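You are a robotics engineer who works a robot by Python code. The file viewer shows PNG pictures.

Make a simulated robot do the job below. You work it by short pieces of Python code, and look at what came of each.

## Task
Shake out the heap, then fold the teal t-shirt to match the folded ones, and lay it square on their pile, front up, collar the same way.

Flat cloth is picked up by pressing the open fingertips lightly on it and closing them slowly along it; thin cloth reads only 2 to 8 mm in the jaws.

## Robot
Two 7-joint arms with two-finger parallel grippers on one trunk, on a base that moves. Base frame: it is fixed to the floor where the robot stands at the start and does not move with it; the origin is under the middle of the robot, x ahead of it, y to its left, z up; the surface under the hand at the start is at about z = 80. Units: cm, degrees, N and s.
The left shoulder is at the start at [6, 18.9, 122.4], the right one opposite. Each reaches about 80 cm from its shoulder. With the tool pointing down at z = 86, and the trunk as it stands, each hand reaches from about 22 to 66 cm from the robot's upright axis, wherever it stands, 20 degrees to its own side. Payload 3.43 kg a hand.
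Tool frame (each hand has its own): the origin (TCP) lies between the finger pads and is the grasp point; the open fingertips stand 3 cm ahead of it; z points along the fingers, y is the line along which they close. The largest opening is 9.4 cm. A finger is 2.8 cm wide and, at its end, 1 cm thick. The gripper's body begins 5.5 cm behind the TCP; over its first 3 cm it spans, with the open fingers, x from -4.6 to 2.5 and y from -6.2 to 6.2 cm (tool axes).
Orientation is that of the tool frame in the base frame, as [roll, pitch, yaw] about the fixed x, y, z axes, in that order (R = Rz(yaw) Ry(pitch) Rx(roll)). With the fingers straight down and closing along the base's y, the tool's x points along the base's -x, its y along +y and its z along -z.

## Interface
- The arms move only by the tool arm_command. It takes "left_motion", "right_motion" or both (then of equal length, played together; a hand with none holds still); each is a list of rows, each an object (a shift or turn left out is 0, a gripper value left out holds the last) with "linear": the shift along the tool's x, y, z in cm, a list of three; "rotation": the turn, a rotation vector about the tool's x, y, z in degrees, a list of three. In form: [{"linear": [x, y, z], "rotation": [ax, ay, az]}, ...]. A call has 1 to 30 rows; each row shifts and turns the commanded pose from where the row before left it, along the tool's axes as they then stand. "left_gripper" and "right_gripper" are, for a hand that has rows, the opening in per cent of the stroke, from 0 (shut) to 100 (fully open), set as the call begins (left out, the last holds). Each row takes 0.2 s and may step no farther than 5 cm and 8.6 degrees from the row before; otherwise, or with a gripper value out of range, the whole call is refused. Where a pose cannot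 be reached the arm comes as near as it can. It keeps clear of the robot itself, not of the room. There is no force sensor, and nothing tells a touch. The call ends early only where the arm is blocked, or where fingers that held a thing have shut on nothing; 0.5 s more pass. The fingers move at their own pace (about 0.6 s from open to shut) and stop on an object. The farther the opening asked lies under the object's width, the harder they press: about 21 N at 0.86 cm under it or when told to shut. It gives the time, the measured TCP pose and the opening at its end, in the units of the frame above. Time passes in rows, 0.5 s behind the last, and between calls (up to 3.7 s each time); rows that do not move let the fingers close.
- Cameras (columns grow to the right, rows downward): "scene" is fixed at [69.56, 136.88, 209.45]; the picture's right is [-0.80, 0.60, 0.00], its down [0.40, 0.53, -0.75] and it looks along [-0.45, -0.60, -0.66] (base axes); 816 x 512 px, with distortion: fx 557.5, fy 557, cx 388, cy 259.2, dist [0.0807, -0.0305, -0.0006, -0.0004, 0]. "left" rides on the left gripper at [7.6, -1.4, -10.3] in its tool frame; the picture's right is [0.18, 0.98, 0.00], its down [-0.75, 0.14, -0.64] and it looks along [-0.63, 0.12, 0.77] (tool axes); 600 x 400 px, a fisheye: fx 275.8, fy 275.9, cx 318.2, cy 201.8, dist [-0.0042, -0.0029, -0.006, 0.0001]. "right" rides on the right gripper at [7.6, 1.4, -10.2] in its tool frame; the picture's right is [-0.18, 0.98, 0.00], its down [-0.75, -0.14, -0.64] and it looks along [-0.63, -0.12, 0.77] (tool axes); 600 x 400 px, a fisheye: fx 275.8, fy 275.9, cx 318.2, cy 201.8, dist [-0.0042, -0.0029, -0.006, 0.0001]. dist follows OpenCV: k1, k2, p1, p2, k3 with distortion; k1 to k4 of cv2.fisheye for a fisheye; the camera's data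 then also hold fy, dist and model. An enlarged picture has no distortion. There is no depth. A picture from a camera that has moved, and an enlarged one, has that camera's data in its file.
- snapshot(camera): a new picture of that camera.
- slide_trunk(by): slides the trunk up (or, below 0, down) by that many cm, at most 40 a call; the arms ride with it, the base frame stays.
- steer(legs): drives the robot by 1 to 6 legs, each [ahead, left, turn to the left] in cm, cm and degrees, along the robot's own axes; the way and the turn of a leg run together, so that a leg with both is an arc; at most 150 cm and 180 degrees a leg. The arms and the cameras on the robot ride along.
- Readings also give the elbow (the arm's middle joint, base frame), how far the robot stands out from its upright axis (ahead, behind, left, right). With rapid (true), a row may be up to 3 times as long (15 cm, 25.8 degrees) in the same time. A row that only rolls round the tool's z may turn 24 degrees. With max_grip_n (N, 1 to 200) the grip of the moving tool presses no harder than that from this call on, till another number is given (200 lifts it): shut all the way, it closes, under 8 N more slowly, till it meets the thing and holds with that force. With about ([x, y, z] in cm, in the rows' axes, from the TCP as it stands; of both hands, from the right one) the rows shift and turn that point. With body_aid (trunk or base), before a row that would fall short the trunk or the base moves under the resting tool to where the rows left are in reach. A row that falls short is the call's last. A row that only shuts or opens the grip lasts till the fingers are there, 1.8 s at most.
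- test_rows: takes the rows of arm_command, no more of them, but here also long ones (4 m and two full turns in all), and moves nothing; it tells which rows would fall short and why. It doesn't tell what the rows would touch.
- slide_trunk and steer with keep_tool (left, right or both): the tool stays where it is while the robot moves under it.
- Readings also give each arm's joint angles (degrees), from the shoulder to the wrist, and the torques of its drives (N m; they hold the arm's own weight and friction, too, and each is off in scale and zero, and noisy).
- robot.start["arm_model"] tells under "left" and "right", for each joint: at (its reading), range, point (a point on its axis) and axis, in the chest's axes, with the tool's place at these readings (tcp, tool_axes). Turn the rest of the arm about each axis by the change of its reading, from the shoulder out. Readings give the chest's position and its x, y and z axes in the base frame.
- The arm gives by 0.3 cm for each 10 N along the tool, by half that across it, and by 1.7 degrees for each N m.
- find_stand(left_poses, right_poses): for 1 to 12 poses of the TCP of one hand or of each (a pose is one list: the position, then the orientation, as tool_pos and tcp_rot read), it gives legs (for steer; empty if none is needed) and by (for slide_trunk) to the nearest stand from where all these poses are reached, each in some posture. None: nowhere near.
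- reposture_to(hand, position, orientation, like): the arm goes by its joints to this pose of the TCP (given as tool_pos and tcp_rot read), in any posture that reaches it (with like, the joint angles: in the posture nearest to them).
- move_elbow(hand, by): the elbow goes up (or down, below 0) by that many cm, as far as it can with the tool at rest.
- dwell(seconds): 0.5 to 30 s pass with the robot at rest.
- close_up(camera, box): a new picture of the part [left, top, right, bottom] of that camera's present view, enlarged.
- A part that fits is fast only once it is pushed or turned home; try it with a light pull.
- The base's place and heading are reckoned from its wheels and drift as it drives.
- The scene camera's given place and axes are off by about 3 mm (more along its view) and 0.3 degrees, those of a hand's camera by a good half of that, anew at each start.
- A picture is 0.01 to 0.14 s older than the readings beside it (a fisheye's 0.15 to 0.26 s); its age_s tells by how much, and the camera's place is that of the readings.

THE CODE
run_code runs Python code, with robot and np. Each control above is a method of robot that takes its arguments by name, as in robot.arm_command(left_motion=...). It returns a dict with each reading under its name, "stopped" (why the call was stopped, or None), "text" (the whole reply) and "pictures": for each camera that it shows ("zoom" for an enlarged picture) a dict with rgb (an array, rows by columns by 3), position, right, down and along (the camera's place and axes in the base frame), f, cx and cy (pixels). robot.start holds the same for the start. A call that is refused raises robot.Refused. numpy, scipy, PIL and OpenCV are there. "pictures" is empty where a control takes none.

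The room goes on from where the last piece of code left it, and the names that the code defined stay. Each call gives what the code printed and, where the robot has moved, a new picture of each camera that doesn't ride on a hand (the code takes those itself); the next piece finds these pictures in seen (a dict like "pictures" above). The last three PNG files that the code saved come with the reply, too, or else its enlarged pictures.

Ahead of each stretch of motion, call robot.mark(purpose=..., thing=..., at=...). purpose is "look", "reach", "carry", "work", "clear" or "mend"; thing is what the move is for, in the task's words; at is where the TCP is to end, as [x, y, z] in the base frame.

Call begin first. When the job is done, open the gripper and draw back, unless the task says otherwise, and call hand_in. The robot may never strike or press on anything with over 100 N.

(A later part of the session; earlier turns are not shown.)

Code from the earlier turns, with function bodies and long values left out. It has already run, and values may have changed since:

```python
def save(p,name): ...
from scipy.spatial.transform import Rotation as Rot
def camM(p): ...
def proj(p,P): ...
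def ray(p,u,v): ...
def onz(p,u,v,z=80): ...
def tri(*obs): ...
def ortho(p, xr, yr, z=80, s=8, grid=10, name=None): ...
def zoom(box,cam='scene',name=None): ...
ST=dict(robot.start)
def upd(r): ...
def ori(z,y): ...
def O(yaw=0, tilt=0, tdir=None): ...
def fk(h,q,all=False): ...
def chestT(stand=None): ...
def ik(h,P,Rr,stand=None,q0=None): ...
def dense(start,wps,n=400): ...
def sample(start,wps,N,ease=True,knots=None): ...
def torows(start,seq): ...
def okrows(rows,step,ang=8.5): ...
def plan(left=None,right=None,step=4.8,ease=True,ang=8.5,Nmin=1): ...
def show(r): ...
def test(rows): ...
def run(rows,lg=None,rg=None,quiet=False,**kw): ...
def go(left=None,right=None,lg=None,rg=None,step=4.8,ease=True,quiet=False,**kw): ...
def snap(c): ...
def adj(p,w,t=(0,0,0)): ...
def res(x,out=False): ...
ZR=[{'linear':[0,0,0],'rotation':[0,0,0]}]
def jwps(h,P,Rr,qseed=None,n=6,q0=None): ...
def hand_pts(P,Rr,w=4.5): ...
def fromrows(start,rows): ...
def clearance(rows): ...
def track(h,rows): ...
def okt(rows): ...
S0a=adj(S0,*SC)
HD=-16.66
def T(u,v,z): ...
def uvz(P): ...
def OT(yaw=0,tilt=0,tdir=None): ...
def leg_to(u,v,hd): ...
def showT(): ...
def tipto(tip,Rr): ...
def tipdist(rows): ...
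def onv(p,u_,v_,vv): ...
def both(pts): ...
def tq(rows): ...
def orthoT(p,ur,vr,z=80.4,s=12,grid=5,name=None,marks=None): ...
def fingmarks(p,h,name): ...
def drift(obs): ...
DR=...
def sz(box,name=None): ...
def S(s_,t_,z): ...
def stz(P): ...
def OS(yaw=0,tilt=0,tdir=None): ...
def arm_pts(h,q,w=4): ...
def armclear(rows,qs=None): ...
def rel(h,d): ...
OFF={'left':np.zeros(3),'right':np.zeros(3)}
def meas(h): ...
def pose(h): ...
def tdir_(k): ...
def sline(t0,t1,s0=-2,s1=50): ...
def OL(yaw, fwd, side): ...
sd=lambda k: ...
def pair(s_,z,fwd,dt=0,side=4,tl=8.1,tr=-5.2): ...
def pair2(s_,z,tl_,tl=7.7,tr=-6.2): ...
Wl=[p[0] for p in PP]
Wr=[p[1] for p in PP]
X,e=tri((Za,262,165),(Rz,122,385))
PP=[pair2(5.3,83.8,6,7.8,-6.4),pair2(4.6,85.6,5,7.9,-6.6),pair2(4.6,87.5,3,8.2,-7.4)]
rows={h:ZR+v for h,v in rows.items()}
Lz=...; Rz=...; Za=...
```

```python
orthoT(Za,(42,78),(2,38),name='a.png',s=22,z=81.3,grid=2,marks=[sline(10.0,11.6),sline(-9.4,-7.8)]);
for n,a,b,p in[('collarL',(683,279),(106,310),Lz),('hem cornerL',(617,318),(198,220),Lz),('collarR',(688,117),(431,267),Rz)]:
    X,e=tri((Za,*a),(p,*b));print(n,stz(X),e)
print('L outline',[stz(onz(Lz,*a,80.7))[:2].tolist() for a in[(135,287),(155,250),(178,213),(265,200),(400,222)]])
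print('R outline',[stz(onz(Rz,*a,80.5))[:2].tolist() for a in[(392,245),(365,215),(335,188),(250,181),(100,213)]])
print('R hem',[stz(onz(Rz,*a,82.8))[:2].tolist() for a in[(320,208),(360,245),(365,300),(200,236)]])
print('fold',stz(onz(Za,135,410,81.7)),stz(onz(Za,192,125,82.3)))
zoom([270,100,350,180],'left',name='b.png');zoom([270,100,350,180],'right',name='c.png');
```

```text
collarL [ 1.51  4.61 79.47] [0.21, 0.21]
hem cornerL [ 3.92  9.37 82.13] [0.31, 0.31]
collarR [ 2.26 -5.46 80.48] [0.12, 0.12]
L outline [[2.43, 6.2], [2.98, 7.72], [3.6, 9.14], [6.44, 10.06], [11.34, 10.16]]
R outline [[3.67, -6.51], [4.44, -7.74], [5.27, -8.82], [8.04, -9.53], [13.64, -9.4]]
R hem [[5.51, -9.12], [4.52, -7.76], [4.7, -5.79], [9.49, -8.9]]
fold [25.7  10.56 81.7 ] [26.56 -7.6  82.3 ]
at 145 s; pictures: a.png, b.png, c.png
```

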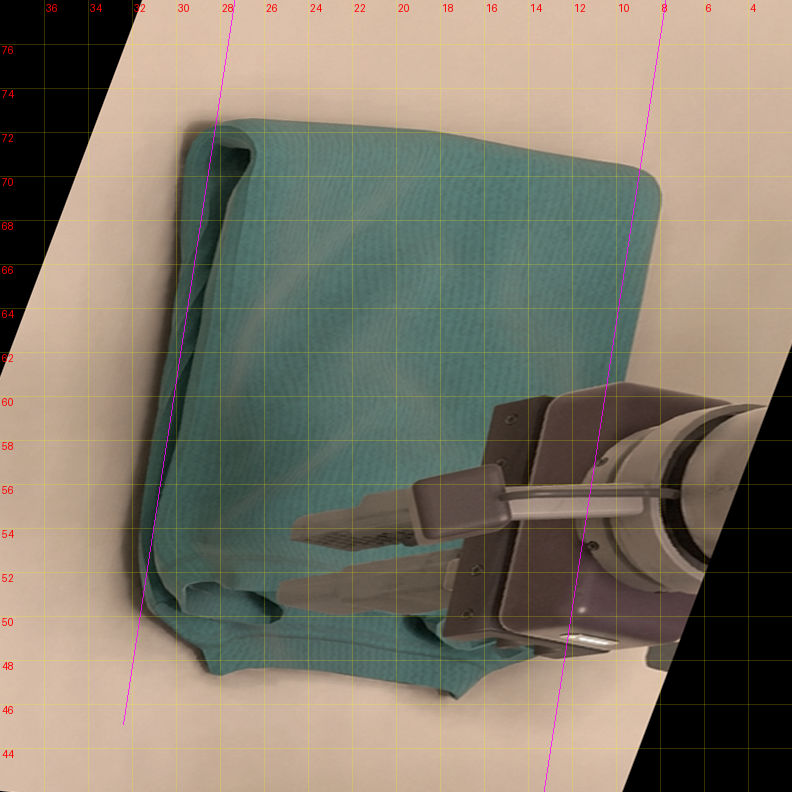

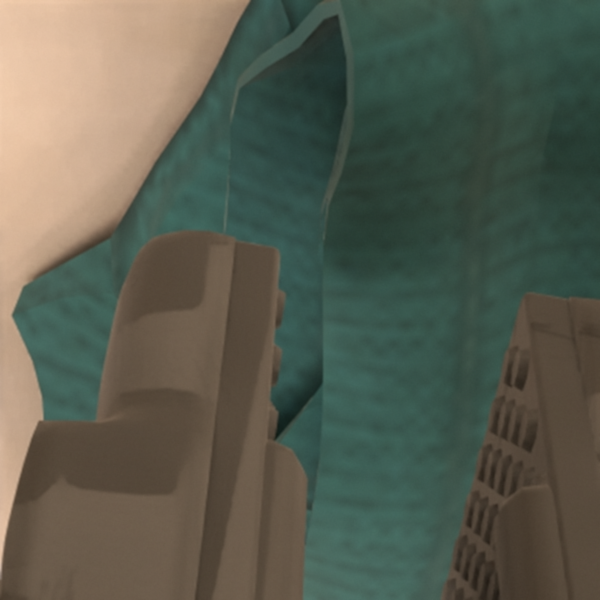

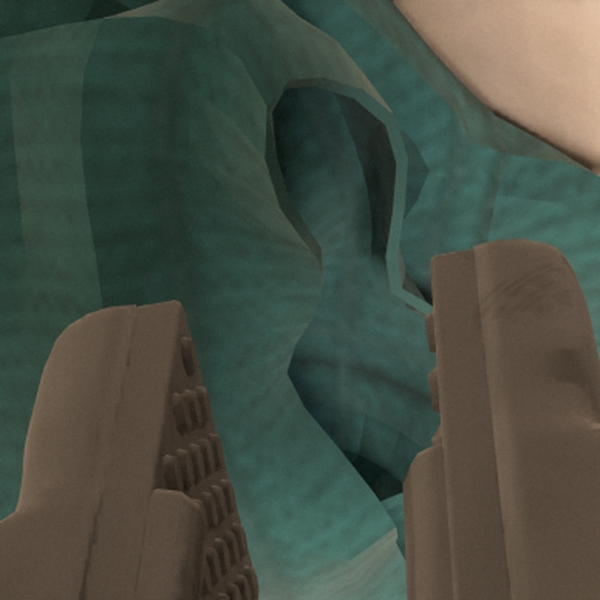

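```python
RLg=OT(-100.5+7,3,-8);RRg=OT(79.5-9,4,15)
Wl=[tipto(S(4.45,8.1,84.5),RLg),tipto(S(4.45,8.1,80.35),RLg)];Wr=[tipto(S(5.65,-7.6,84.5),RRg),tipto(S(5.65,-7.6,80.1),RRg)]
rows=plan(left=Wl,right=Wr,step=1.7);print(armclear(rows))
print(np.round(RLg.apply([0,1,0])@np.array([sd(1),tdir_(1)]).T,2),np.round(RRg.apply([0,1,0])@np.array([sd(1),tdir_(1)]).T,2))
print(okt(rows))
```

```text
end q {'left': array([  -1. ,   22.8,   80.4,   72.8,   14.5,    1.1, -106.4]), 'right': array([-40.9,  59.6,  18.9, 104.2,  14.7,  -6.5, -44.8])}
[5.7 5.4 5.1 4.8 4.8 4.8 4.8]
[0.99 0.12] [-0.99  0.16]
7 rows: every row is in reach
True
at 145 s; pictures: scene
```

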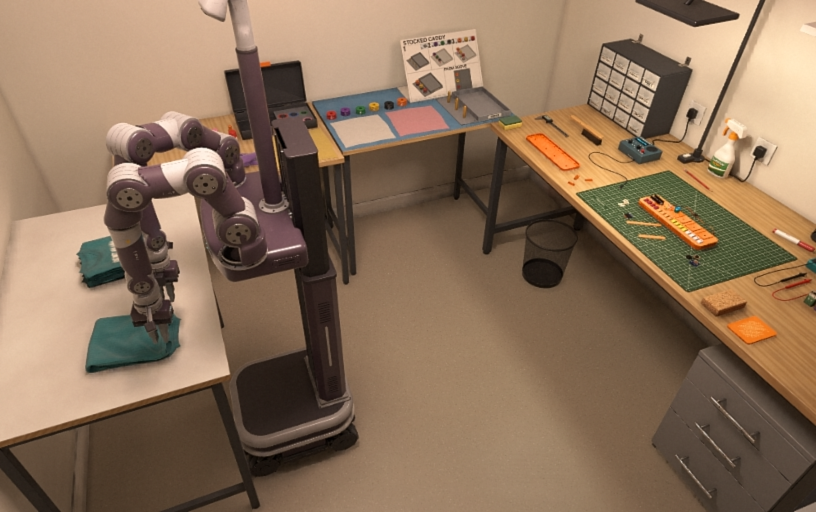

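```python
RLg=OT(-100.5-7,3,-8);RRg=OT(79.5+9,4,15)
Wl=[tipto(S(4.5,7.8,84.5),RLg),tipto(S(4.5,7.8,80.35),RLg)];Wr=[tipto(S(5.7,-7.3,84.5),RRg),tipto(S(5.7,-7.3,80.1),RRg)]
rows=plan(left=Wl,right=Wr,step=1.7);print(armclear(rows))
if okt(rows):
    robot.mark(purpose='reach',thing='collar end of the folded teal t-shirt',at=[float(x) for x in Wl[-1][0]])
    run(rows,lg=54,rg=54);showT()
    for h,W in(('left',Wl),('right',Wr)): print(h,uvz(meas(h)[0]-W[-1][0]),ST[h+'_joint torques'])
    Lz=zoom([220,60,420,240],'left',name='a.png');Rz=zoom([220,60,420,240],'right',name='b.png');Zq=sz([135,305,195,365],'c.png')
```

```text
end q {'left': array([  -1.6,   22.5,   80.8,   72.4,   10.8,    1.3, -116.1]), 'right': array([-41.2,  63. ,  12.4, 107.6,  14.1,  -6.9, -61.9])}
[5.7 5.1 4.5 4.2 4.2 4.2 4.2]
7 rows: every row is in reach
t 146.7 stopped None
  left [57.18, 13.27, 83.78] [176.1, -0.5, 56.4] grip 5.04 q [-1.3, 18.7, 85.0, 70.3, 12.9, 2.2, -117.9]
  right [51.23, -0.76, 83.42] [-175.7, 1.4, -108.1] grip 5.1 q [-41.3, 61.5, 14.2, 107.2, 14.7, -7.3, -62.4]
base [17.5  11.35  0.  ] -0.44 chest z 122.87 L [50.98 29.11 83.78] R [49.3  13.96 83.42]
left [0.08 0.03 0.43] [-0.84, -3.52, -6.82, -1.77, 0.14, 0.2, 0.07]
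right [0.03 0.03 0.33] [-0.45, -9.37, -4.13, -0.14, -0.15, 0.51, 0.04]
at 147 s; pictures: scene, a.png, b.png, c.png
```

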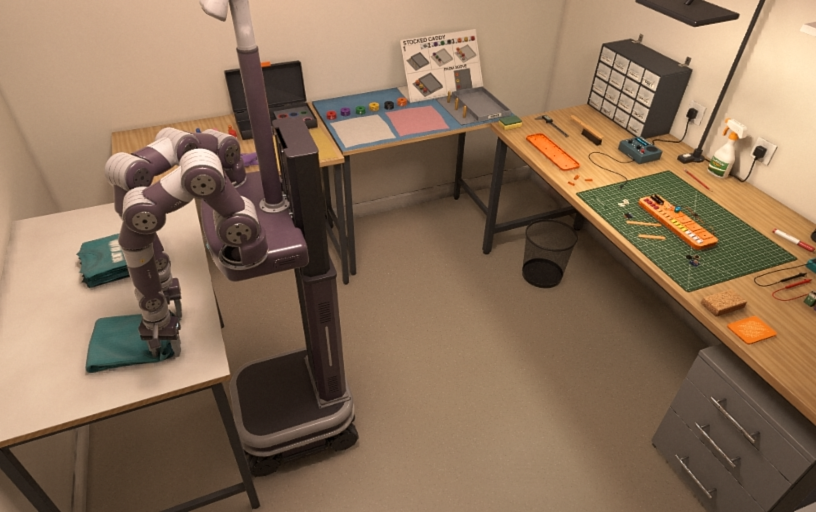

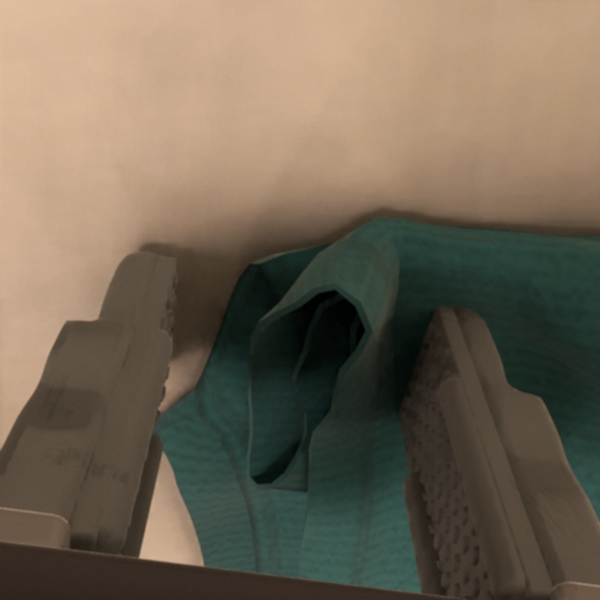

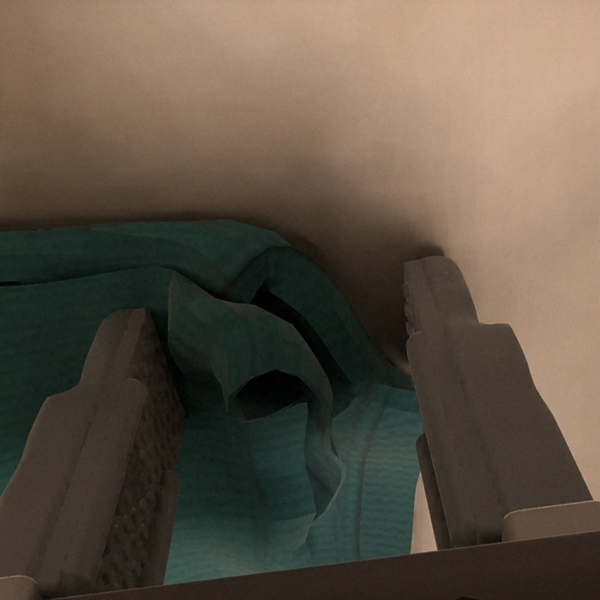

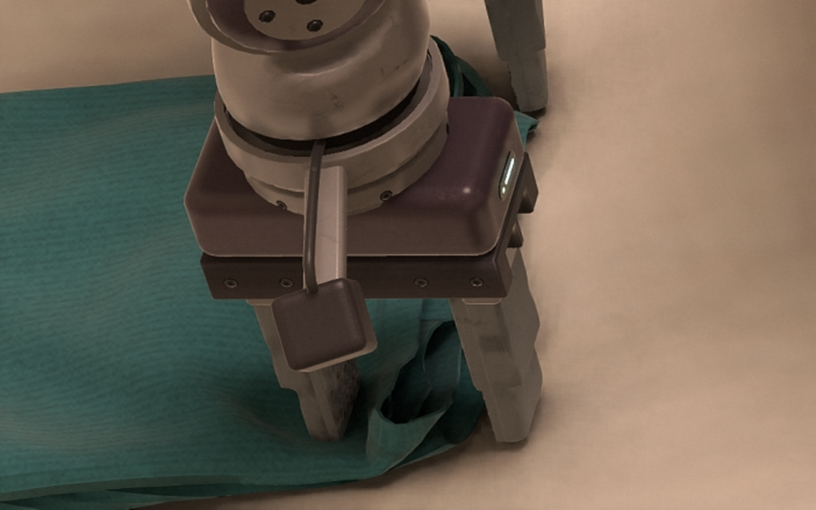

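```python
r=upd(robot.arm_command(left_motion=[rel('left',[0,0,0.1])]+ZR*5,right_motion=[rel('right',[0,0,0.05])]+ZR*5,left_gripper=0,right_gripper=0,max_grip_n=25));show(r);showT()
Lz=zoom([220,60,420,240],'left',name='a.png');Rz=zoom([220,60,420,240],'right',name='b.png');Zq=sz([135,305,195,365],'c.png')
```

```text
t 148.1 stopped None
  left [57.35, 13.13, 83.96] [176.2, -0.5, 55.9] grip 0.85 q [-1.4, 18.6, 84.4, 70.8, 12.3, 2.6, -117.7]
  right [51.34, -0.7, 83.48] [-175.4, 1.4, -108.1] grip 0.72 q [-41.5, 61.4, 13.9, 107.5, 15.9, -7.5, -63.4]
base [17.5  11.35  0.  ] -0.44 chest z 122.85 L [51.18 29.02 83.96] R [49.39 14.05 83.48]
at 148 s; pictures: scene, a.png, b.png, c.png
```

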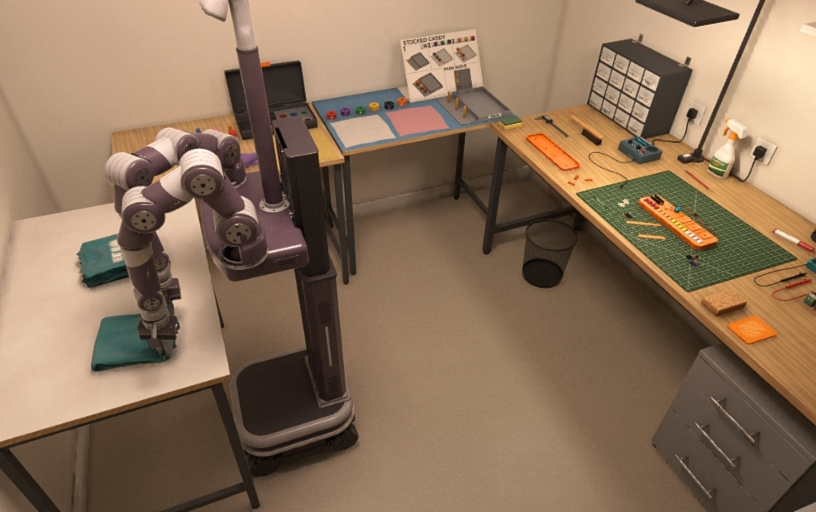

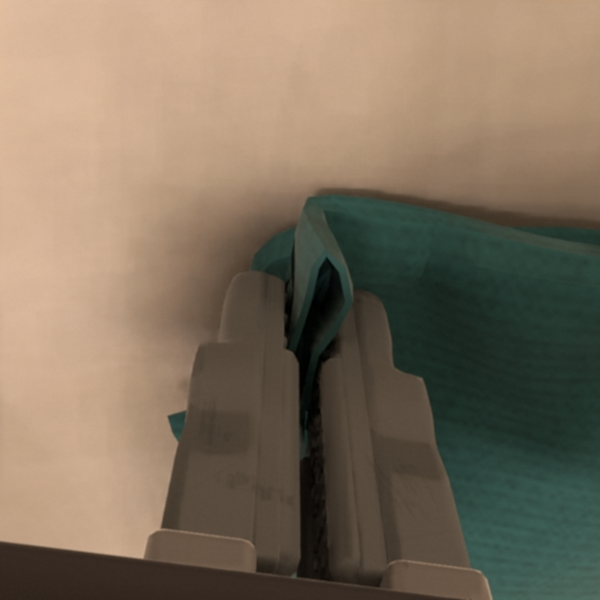

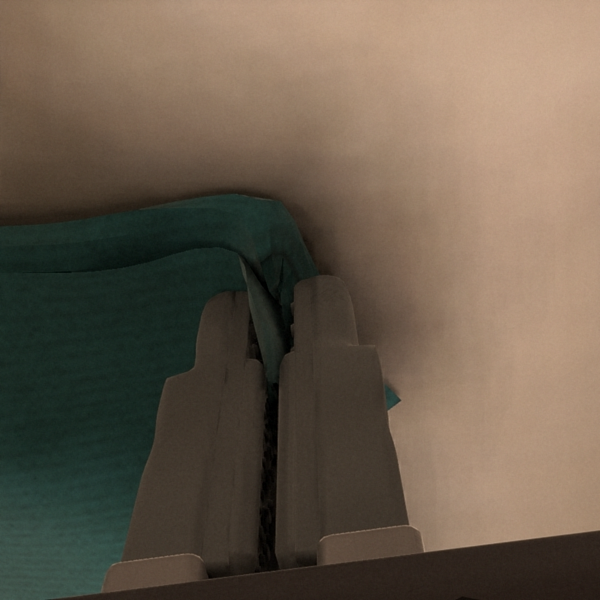

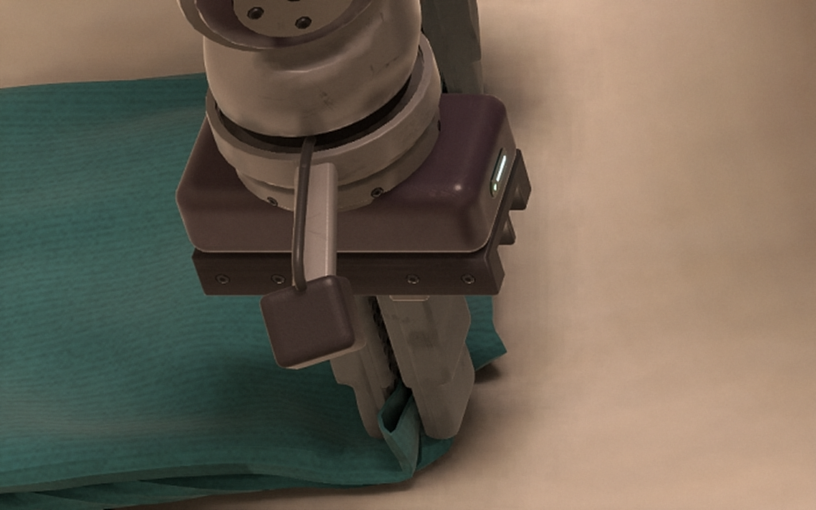

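```python
OFF['left']=np.array([0,0,-0.5]);OFF['right']=np.array([0,0,-0.33])
Wl=[tipto(S(5.2,7.8,84.8),RLg)];Wr=[tipto(S(6.3,-7.3,84.5),RRg)]
robot.mark(purpose='carry',thing='folded teal t-shirt, to the pile',at=[float(x) for x in Wl[-1][0]])
go(left=Wl,right=Wr,step=1.6,max_grip_n=200);OFF['left']=np.zeros(3);OFF['right']=np.zeros(3)
Lz=zoom([200,30,440,240],'left',name='a.png');Rz=zoom([200,30,440,240],'right',name='b.png');Zq=sz([125,300,200,370],'c.png')
```

```text
t 149.5 stopped None
  left [57.52, 13.04, 87.83] [177.8, -0.3, 55.9] grip 0.62 q [-1.9, 20.1, 67.9, 88.0, 6.4, 1.7, -111.4]
  right [51.65, -1.13, 87.47] [-177.0, 1.1, -108.1] grip 0.68 q [-40.2, 56.1, 10.9, 112.6, 24.0, -2.9, -72.9]
at 150 s; pictures: scene, a.png, b.png, c.png
```

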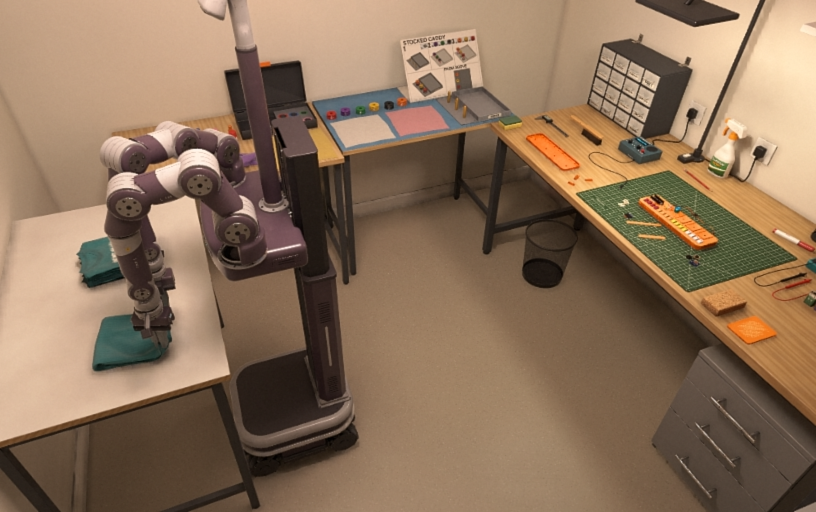

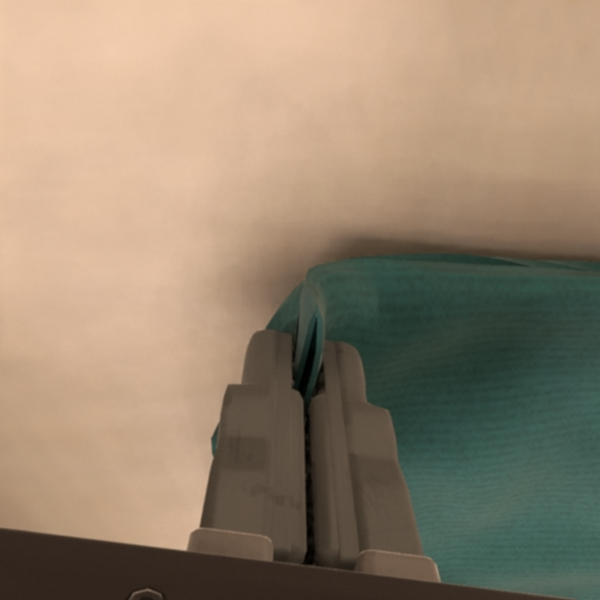

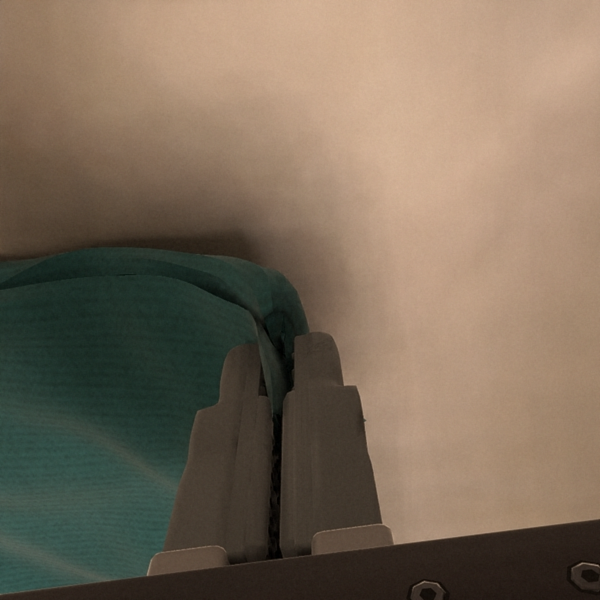

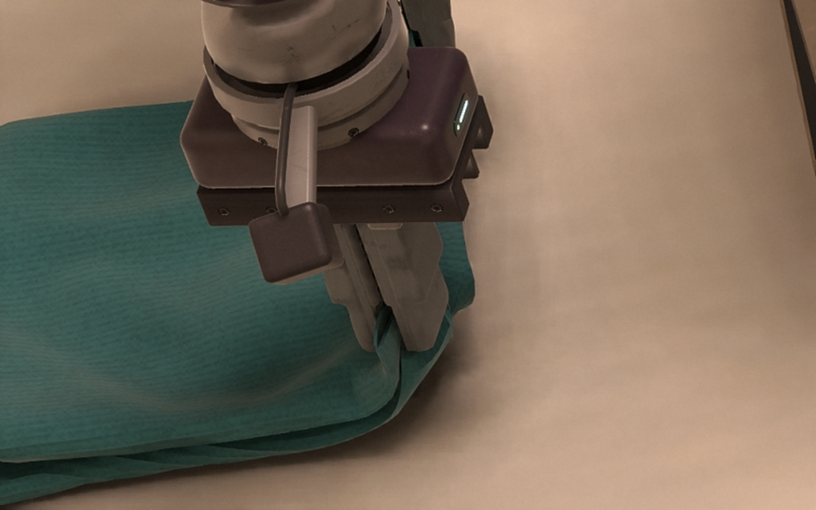

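```python
zoom([280,90,370,180],'left',name='a.png');zoom([270,90,360,180],'right',name='b.png');Zq=sz([145,330,185,360],'c.png')
r=upd(robot.snapshot(camera='left'));print(r['text'][:300])
```

```text
taken
at 150 s; pictures: a.png, b.png, c.png
```

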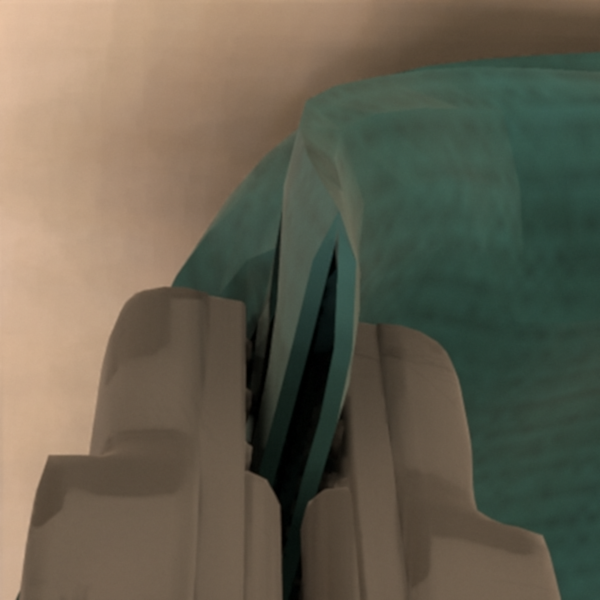

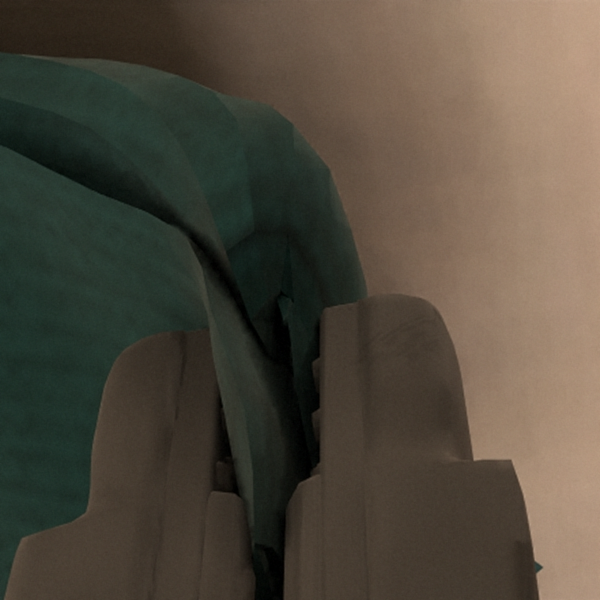

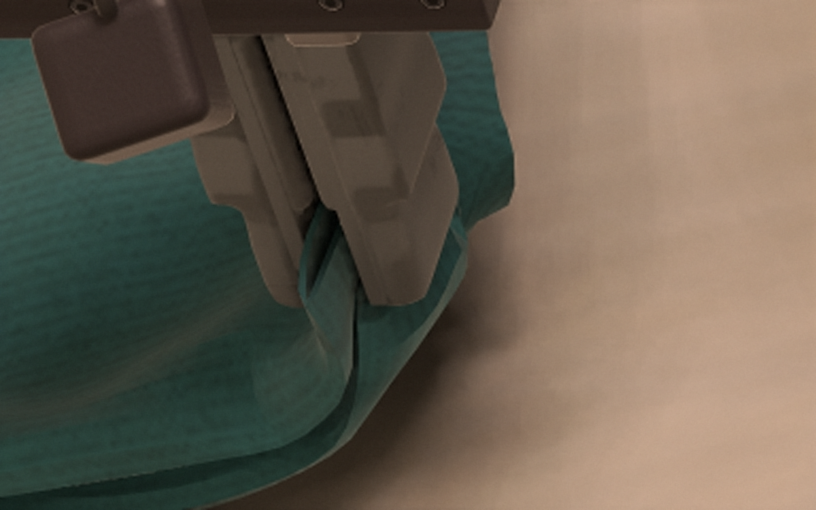

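```python
print('bench leg',uvz(onz(S0a,347,283,0)),uvz(onz(S0a,222,325,0)))
def tips(h): P,Rr=meas(h);return P+Rr.apply([0,0,3])
GAP=np.linalg.norm((tips('left')-tips('right'))[:2]);print(GAP,uvz(tips('left')),uvz(tips('right')))
def hold(u,v,z,hd,fwd=0,gap=None,yl=-5,yr=6,tdl=None,tdr=None):
    g=(gap or GAP)/2;a=np.radians(hd);d=np.array([-np.sin(a),np.cos(a)])*g
    return (tipto(T(u+d[0],v+d[1],z),OT(hd-90+yl,fwd,hd if tdl is None else tdl)),tipto(T(u-d[0],v-d[1],z),OT(hd+90+yr,fwd,hd if tdr is None else tdr)))
PP=[hold(52.5,21.1,91,-7.5),hold(54.5,20.6,99,-7),hold(53,18,106,-4),hold(51,12,110,-0.4)]
rows=plan(left=[p[0] for p in PP],right=[p[1] for p in PP],step=3);print(armclear(rows),tipdist(rows))
if okt(rows):
    robot.mark(purpose='carry',thing='folded teal t-shirt, to the pile',at=[float(x) for x in T(73,-10,90)])
    run(rows);showT()
    save(snap('left'),'a.png');save(snap('right'),'b.png');Zq=sz([90,200,230,350],'c.png')
```

```text
bench leg [-27.17 -64.05   0.  ] [ 40.34 -57.08   0.  ]
15.260595800511622 [51.48 28.96 84.83] [49.96 13.78 84.47]
end q {'left': array([-2.060e+01, -1.160e+01,  4.310e+01,  1.042e+02, -1.000e-01,
        4.440e+01, -7.410e+01]), 'right': array([ -27.3,   10.8,    2.9,  146. ,  102.4,   -4.6, -171. ])}
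[4.3 4.5 5.  5.2 5.5 5.8 6.  6.  6.  5.9 5.8 5.7] [15.3 15.3 15.3 15.2 15.2 15.3 15.3 15.3 15.3 15.3 15.3 15.3]
12 rows: right hand would fall short: row 2, 3, 4, 5, 6, 7, 8 (row 2: joint 7 at its end (1 is at the shoulder); short by 1.0 cm and 1.0 degrees; another posture of the arm reaches the last pose; with body_aid the robot looks for a place from which the rows are in reach)
at 150 s; pictures: scene
```

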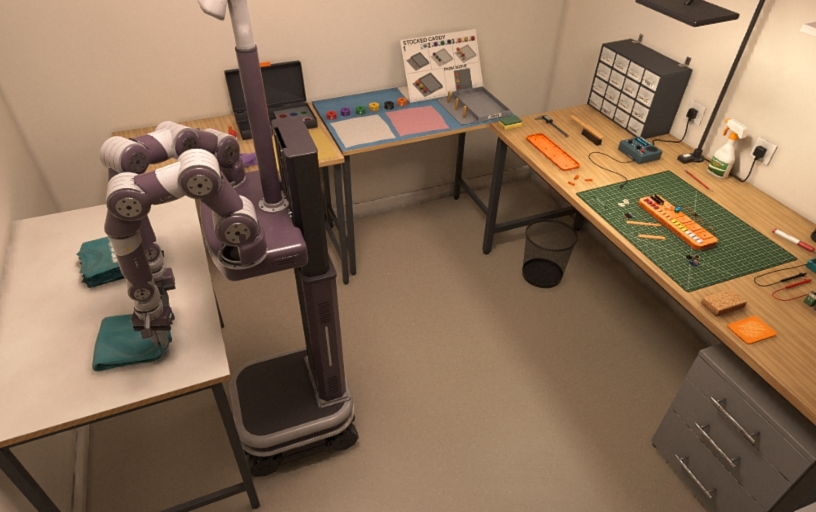

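```python
def lean(R_,lat,az):  # lean the fingers sideways of azimuth az (table axes) by lat degrees
    a=np.radians(az+HD+90);return Rot.from_rotvec(np.array([np.sin(a),-np.cos(a),0])*np.radians(lat))*R_
res_=[]
for lat in(-1.2,-0.8,-0.4,0,0.4,0.8,1.2):
  for f in(0,-3):
    PP=[hold(52.5,21.1,91,-7.5),hold(54.5,20.6,99,-7),hold(53,18,106,-4),hold(51,12,110,-0.4)]
    Wr=[]
    for i,p in enumerate(PP):
        tip=p[1][0]+p[1][1].apply([0,0,3]);R_=lean(lean(p[1][1],lat,38),f if i<3 else 0,-52);Wr.append(tipto(tip,R_))
    rows=plan(left=[p[0] for p in PP],right=Wr,step=3);tx=tq(rows);print(lat,f,tx[:110].replace('\n',' | '))
    if 'every row' in tx: res_.append((lat,f,rows))
```

```text
-1.2 0 right hand would fall short: row 2, 3, 4, 5, 6, 7, 8 (row 2: the arm can't take that pose from this posture; s
-1.2 -3 right hand would fall short: row 2, 3, 4, 5, 6, 7 (row 2: the arm can't take that pose from this posture; shor
-0.8 0 right hand would fall short: row 2, 3, 4, 5, 6, 7, 8 (row 2: joint 7 at its end (1 is at the shoulder); short 
-0.8 -3 right hand would fall short: row 2, 3, 4, 5, 6, 7 (row 2: the arm can't take that pose from this posture; shor
-0.4 0 right hand would fall short: row 2, 3, 4, 5, 6, 7, 8 (row 2: joint 7 at its end (1 is at the shoulder); short 
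-0.4 -3 right hand would fall short: row 2, 3, 4, 5, 6, 7 (row 2: the arm can't take that pose from this posture; shor
0 0 right hand would fall short: row 2, 3, 4, 5, 6, 7, 8 (row 2: joint 7 at its end (1 is at the shoulder); short 
0 -3 right hand would fall short: row 2, 3, 4, 5, 6, 7 (row 2: the arm can't take that pose from this posture; shor
0.4 0 right hand would fall short: row 2, 3, 4, 5, 6, 7, 8 (row 2: the arm can't take that pose from this posture; s
0.4 -3 right hand would fall short: row 2, 3, 4, 5, 6, 7 (row 2: the arm can't take that pose from this posture; shor
0.8 0 right hand would fall short: row 2, 3, 4, 5, 6, 7, 8 (row 2: joint 7 at its end (1 is at the shoulder); short 
0.8 -3 right hand would fall short: row 2, 3, 4, 5, 6, 7 (row 2: the arm can't take that pose from this posture; shor
1.2 0 right hand would fall short: row 2, 3, 4, 5, 6, 7, 8 (row 2: joint 7 at its end (1 is at the shoulder); short 
1.2 -3 right hand would fall short: row 2, 3, 4, 5, 6, 7 (row 2: the arm can't take that pose from this posture; shor
at 150 s; pictures: scene
```

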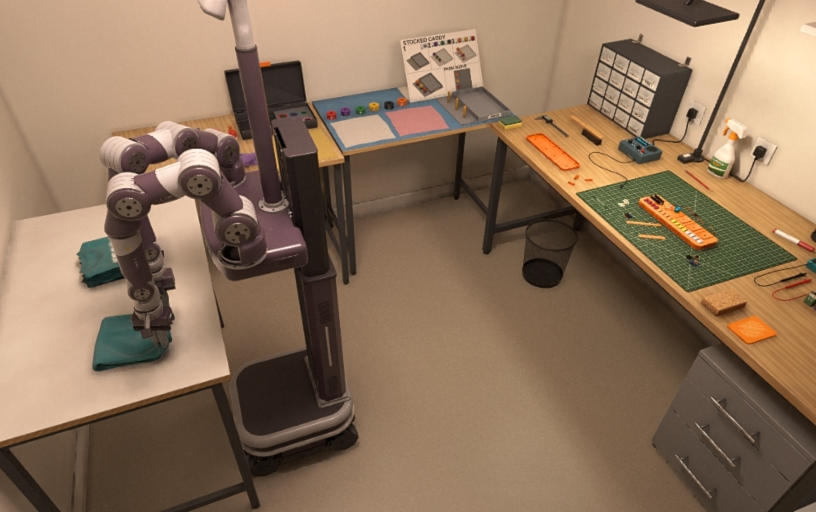

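```python
res_=[]
for f in(6,10):
  for lat in(-0.6,-0.3,0,0.3,0.6):
    PP=[hold(51.5,21.3,88,-6.5),hold(53,21,93,-7),hold(54.5,20.6,99,-7),hold(53,18,106,-4),hold(51,12,110,-0.4)]
    Wr=[]
    for p,ff in zip(PP,(f,f,1,0,0)):
        tip=p[1][0]+p[1][1].apply([0,0,3]);q_=uvz(tip);az=np.degrees(np.arctan2(q_[1]+7.6,q_[0]-23.2))
        R_=lean(lean(p[1][1],ff,az-90),lat,az);Wr.append(tipto(tip,R_))
    rows=plan(left=[p[0] for p in PP],right=Wr,step=3);tx=tq(rows);print(f,lat,tx[:110].replace('\n',' | '))
    if 'every row' in tx: res_.append((f,lat,rows))
```

```text
6 -0.6 right hand would fall short: row 4, 5, 6, 7, 8, 9 (row 4: the arm can't take that pose from this posture; shor
6 -0.3 right hand would fall short: row 4, 5, 6, 7, 8, 9 (row 4: the arm can't take that pose from this posture; shor
6 0 every row is in reach
6 0.3 every row is in reach
6 0.6 every row is in reach
10 -0.6 right hand would fall short: row 5, 6, 7, 8, 9, 10 (row 5: the arm can't take that pose from this posture; sho
10 -0.3 every row is in reach
10 0 every row is in reach
10 0.3 every row is in reach
10 0.6 every row is in reach
at 150 s; pictures: scene
```

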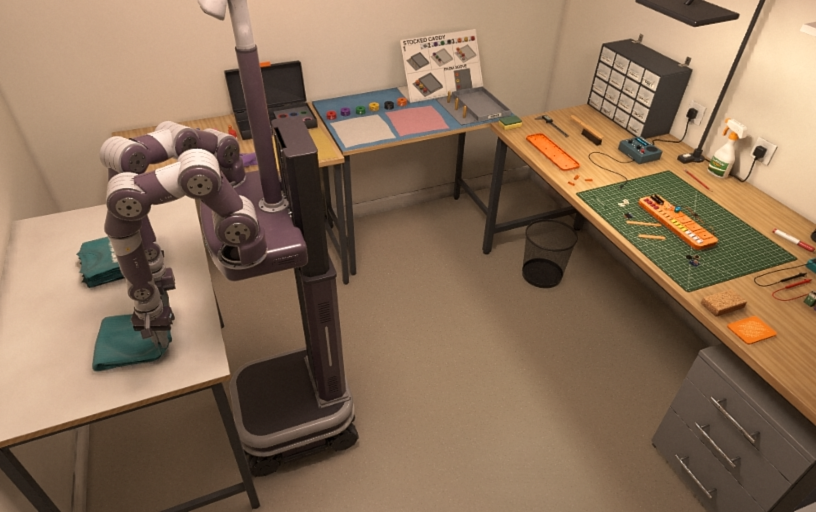

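```python
rows=[x for x in res_ if x[0]==6 and x[1]==0.3][0][2]
robot.mark(purpose='carry',thing='folded teal t-shirt, to the pile',at=[float(x) for x in T(73,-10,90)])
run(rows);showT()
save(snap('left'),'a.png');save(snap('right'),'b.png');Zq=sz([90,200,230,350],'c.png')
```

```text
t 153.8 stopped None
  left [54.53, 4.15, 112.88] [179.9, -0.3, 68.1] grip 0.62 q [-20.9, -10.2, 38.7, 107.3, -0.6, 44.2, -73.4]
  right [50.01, -10.44, 112.97] [180.0, 0.1, -101.3] grip 0.68 q [-24.0, 10.2, 5.1, 126.1, 0.1, 38.5, -72.0]
base [17.5  11.35  0.  ] -0.44 chest z 122.44 L [ 51.05  19.61 112.88] R [ 50.9    4.34 112.97]
at 154 s; pictures: scene, a.png, b.png, c.png
```

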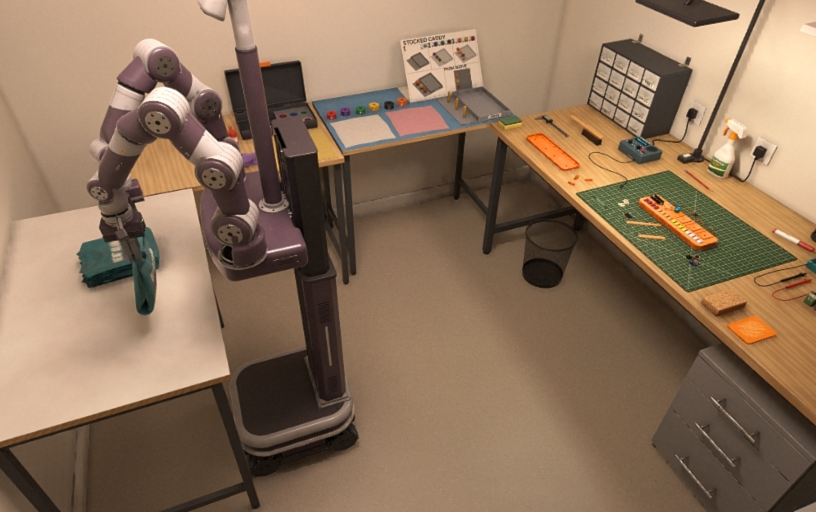

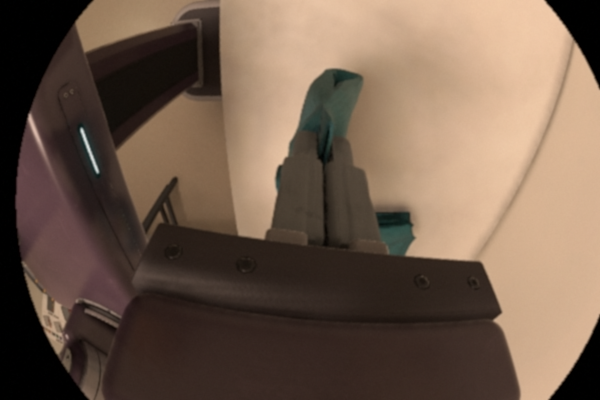

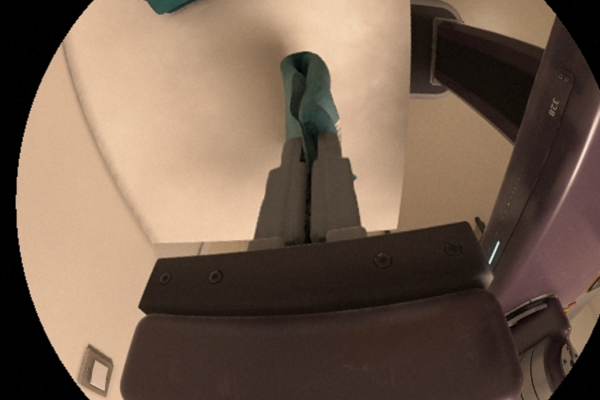

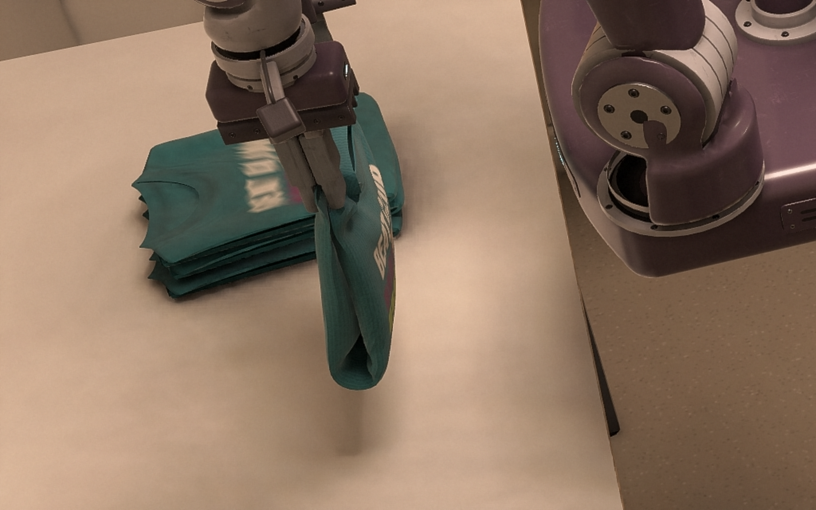

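```python
Zq=sz([125,265,170,325]);Lz=zoom([270,40,400,170],'left')
leg=leg_to(21.5,-22.6,5.5);print(leg)
r=upd(robot.steer(legs=[leg]));show(r);showT()
L4=snap('left');R4=snap('right');save(L4,'a.png');save(R4,'b.png');Zq=sz([50,140,200,310],'c.png')
```

```text
[2.498819813679686, -34.112348750627625, 5.940000000000001]
t 157.2 stopped None
  left [48.85, -24.69, 112.9] [179.8, -0.2, 73.7] grip 0.62 q [-20.8, 2.2, 18.7, 120.3, -0.6, 38.7, -73.4]
  right [45.78, -39.68, 112.97] [180.0, 0.0, -95.7] grip 0.68 q [-24.0, 5.6, 14.5, 121.1, 0.2, 38.7, -72.0]
base [ 21.36 -21.51   0.  ] 5.06 chest z 122.87 L [ 53.88  -9.65 112.9 ] R [ 55.23 -24.89 112.97]
at 158 s; pictures: scene, a.png, b.png, c.png
```

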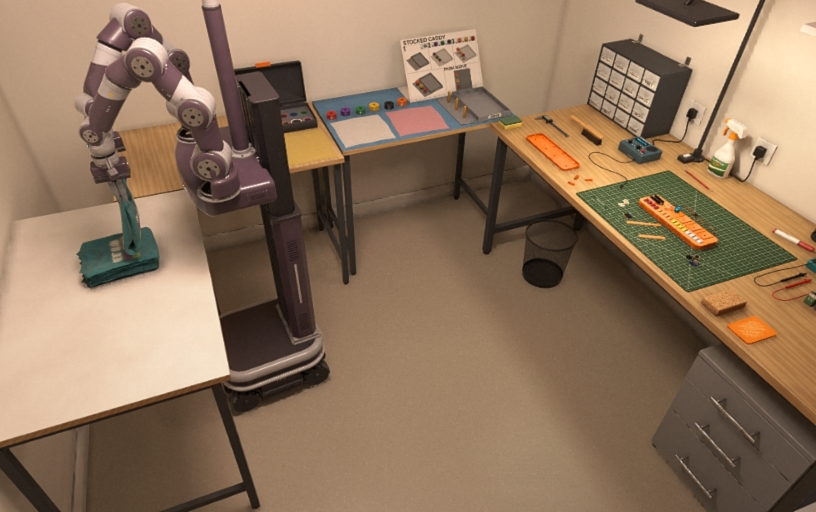

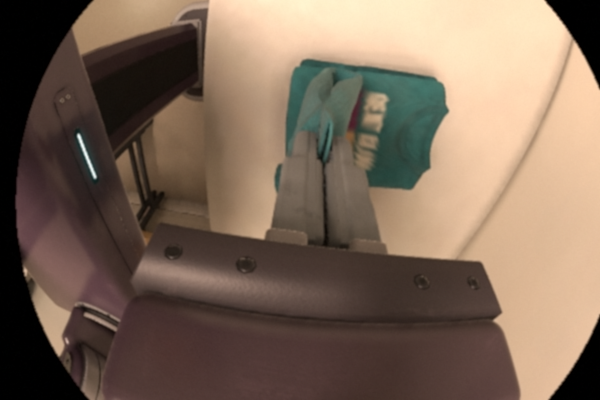

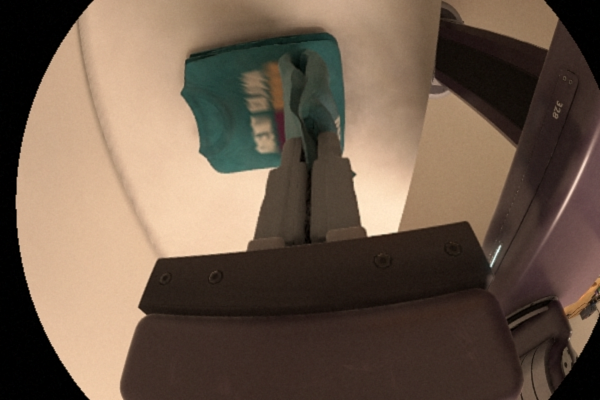

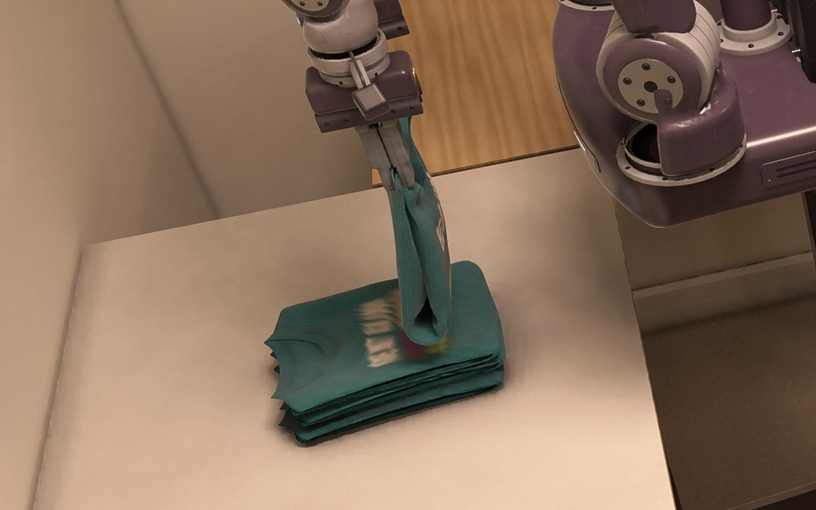

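```python
Lz=zoom([265,40,465,210],'left',name='a.png');Rz=zoom([165,15,365,190],'right',name='b.png');Zf=sz([105,165,155,215]);fingmarks(Zf,'left','c.png')
```

```text
left -1 [[344.0, 340.0], [347.0, 390.0], [382.0, 383.0], [379.0, 333.0]]
left 1 [[323.0, 344.0], [325.0, 394.0], [289.0, 401.0], [288.0, 351.0]]
at 158 s; pictures: a.png, b.png, c.png
```

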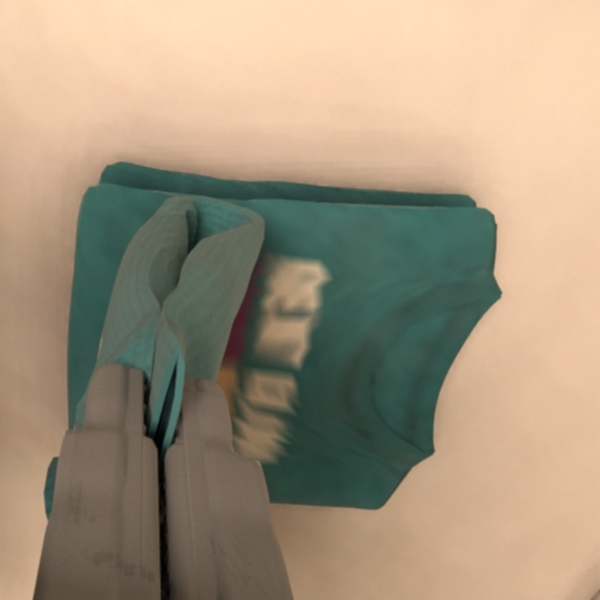

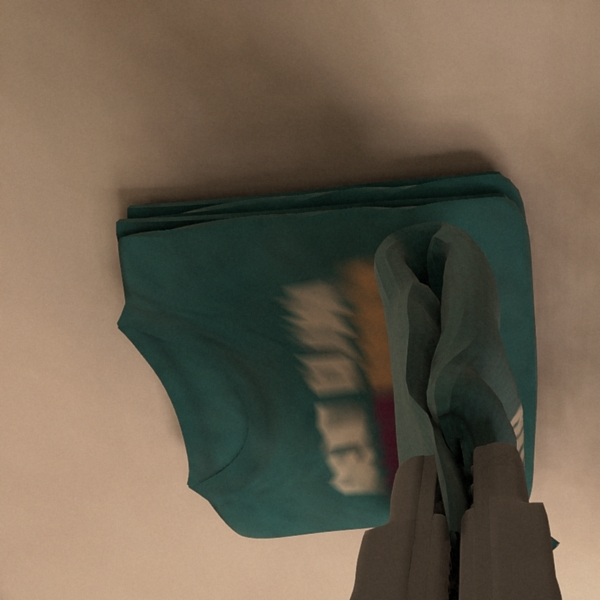

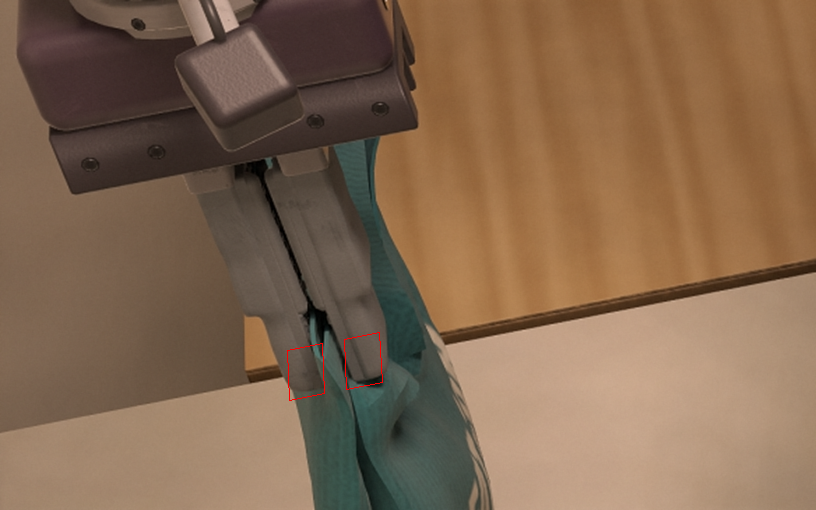

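```python
Pl,Rl=meas('left')
dD=drift([(Zf,356,379,Pl+Rl.apply([1.4,-0.31,3])),(Zf,324,388,Pl+Rl.apply([1.4,0.31,3]))]);DR=DR+dD
Zp3=sz([70,205,175,295],'c.png')
for n,a,b in[('collarL',(502,293),(188,486)),('collarR',(434,454),(117,325)),('cornerL',(492,213),(237,534)),('cornerR',(381,508),(118,237))]:
    X,e=tri((Lz,*a),(Rz,*b));print(n,uvz(X),e)
print('L side',[uvz(onz(Lz,*a,85.0))[:2].tolist() for a in[(100,184),(300,201),(490,210),(80,205),(68,350)]])
print('R side',[uvz(onz(Rz,*a,85.0))[:2].tolist() for a in[(505,196),(300,216),(120,236),(524,215),(538,350),(530,490)]])
orthoT(Lz,(45,82),(-36,0),name='a.png',s=18,z=85.0,grid=2);orthoT(Rz,(45,82),(-36,0),name='b.png',s=18,z=85.0,grid=2);
```

```text
[[ 0.26  0.48  0.  ]
 [-0.03  0.34  0.  ]]
collarL [ 75.03 -11.5   85.31] [0.04, 0.04]
collarR [ 76.01 -22.14  85.5 ] [0.02, 0.02]
cornerL [72.35 -7.71 85.51] [0.18, 0.18]
cornerR [ 74.05 -26.7   86.06] [0.03, 0.03]
L side [[51.65, -10.38], [62.13, -9.18], [72.23, -7.67], [50.75, -11.57], [51.06, -19.71]]
R side [[53.68, -28.51], [64.53, -27.55], [74.42, -26.57], [52.64, -27.67], [51.39, -20.71], [51.25, -11.13]]
at 158 s; pictures: c.png, a.png, b.png
```

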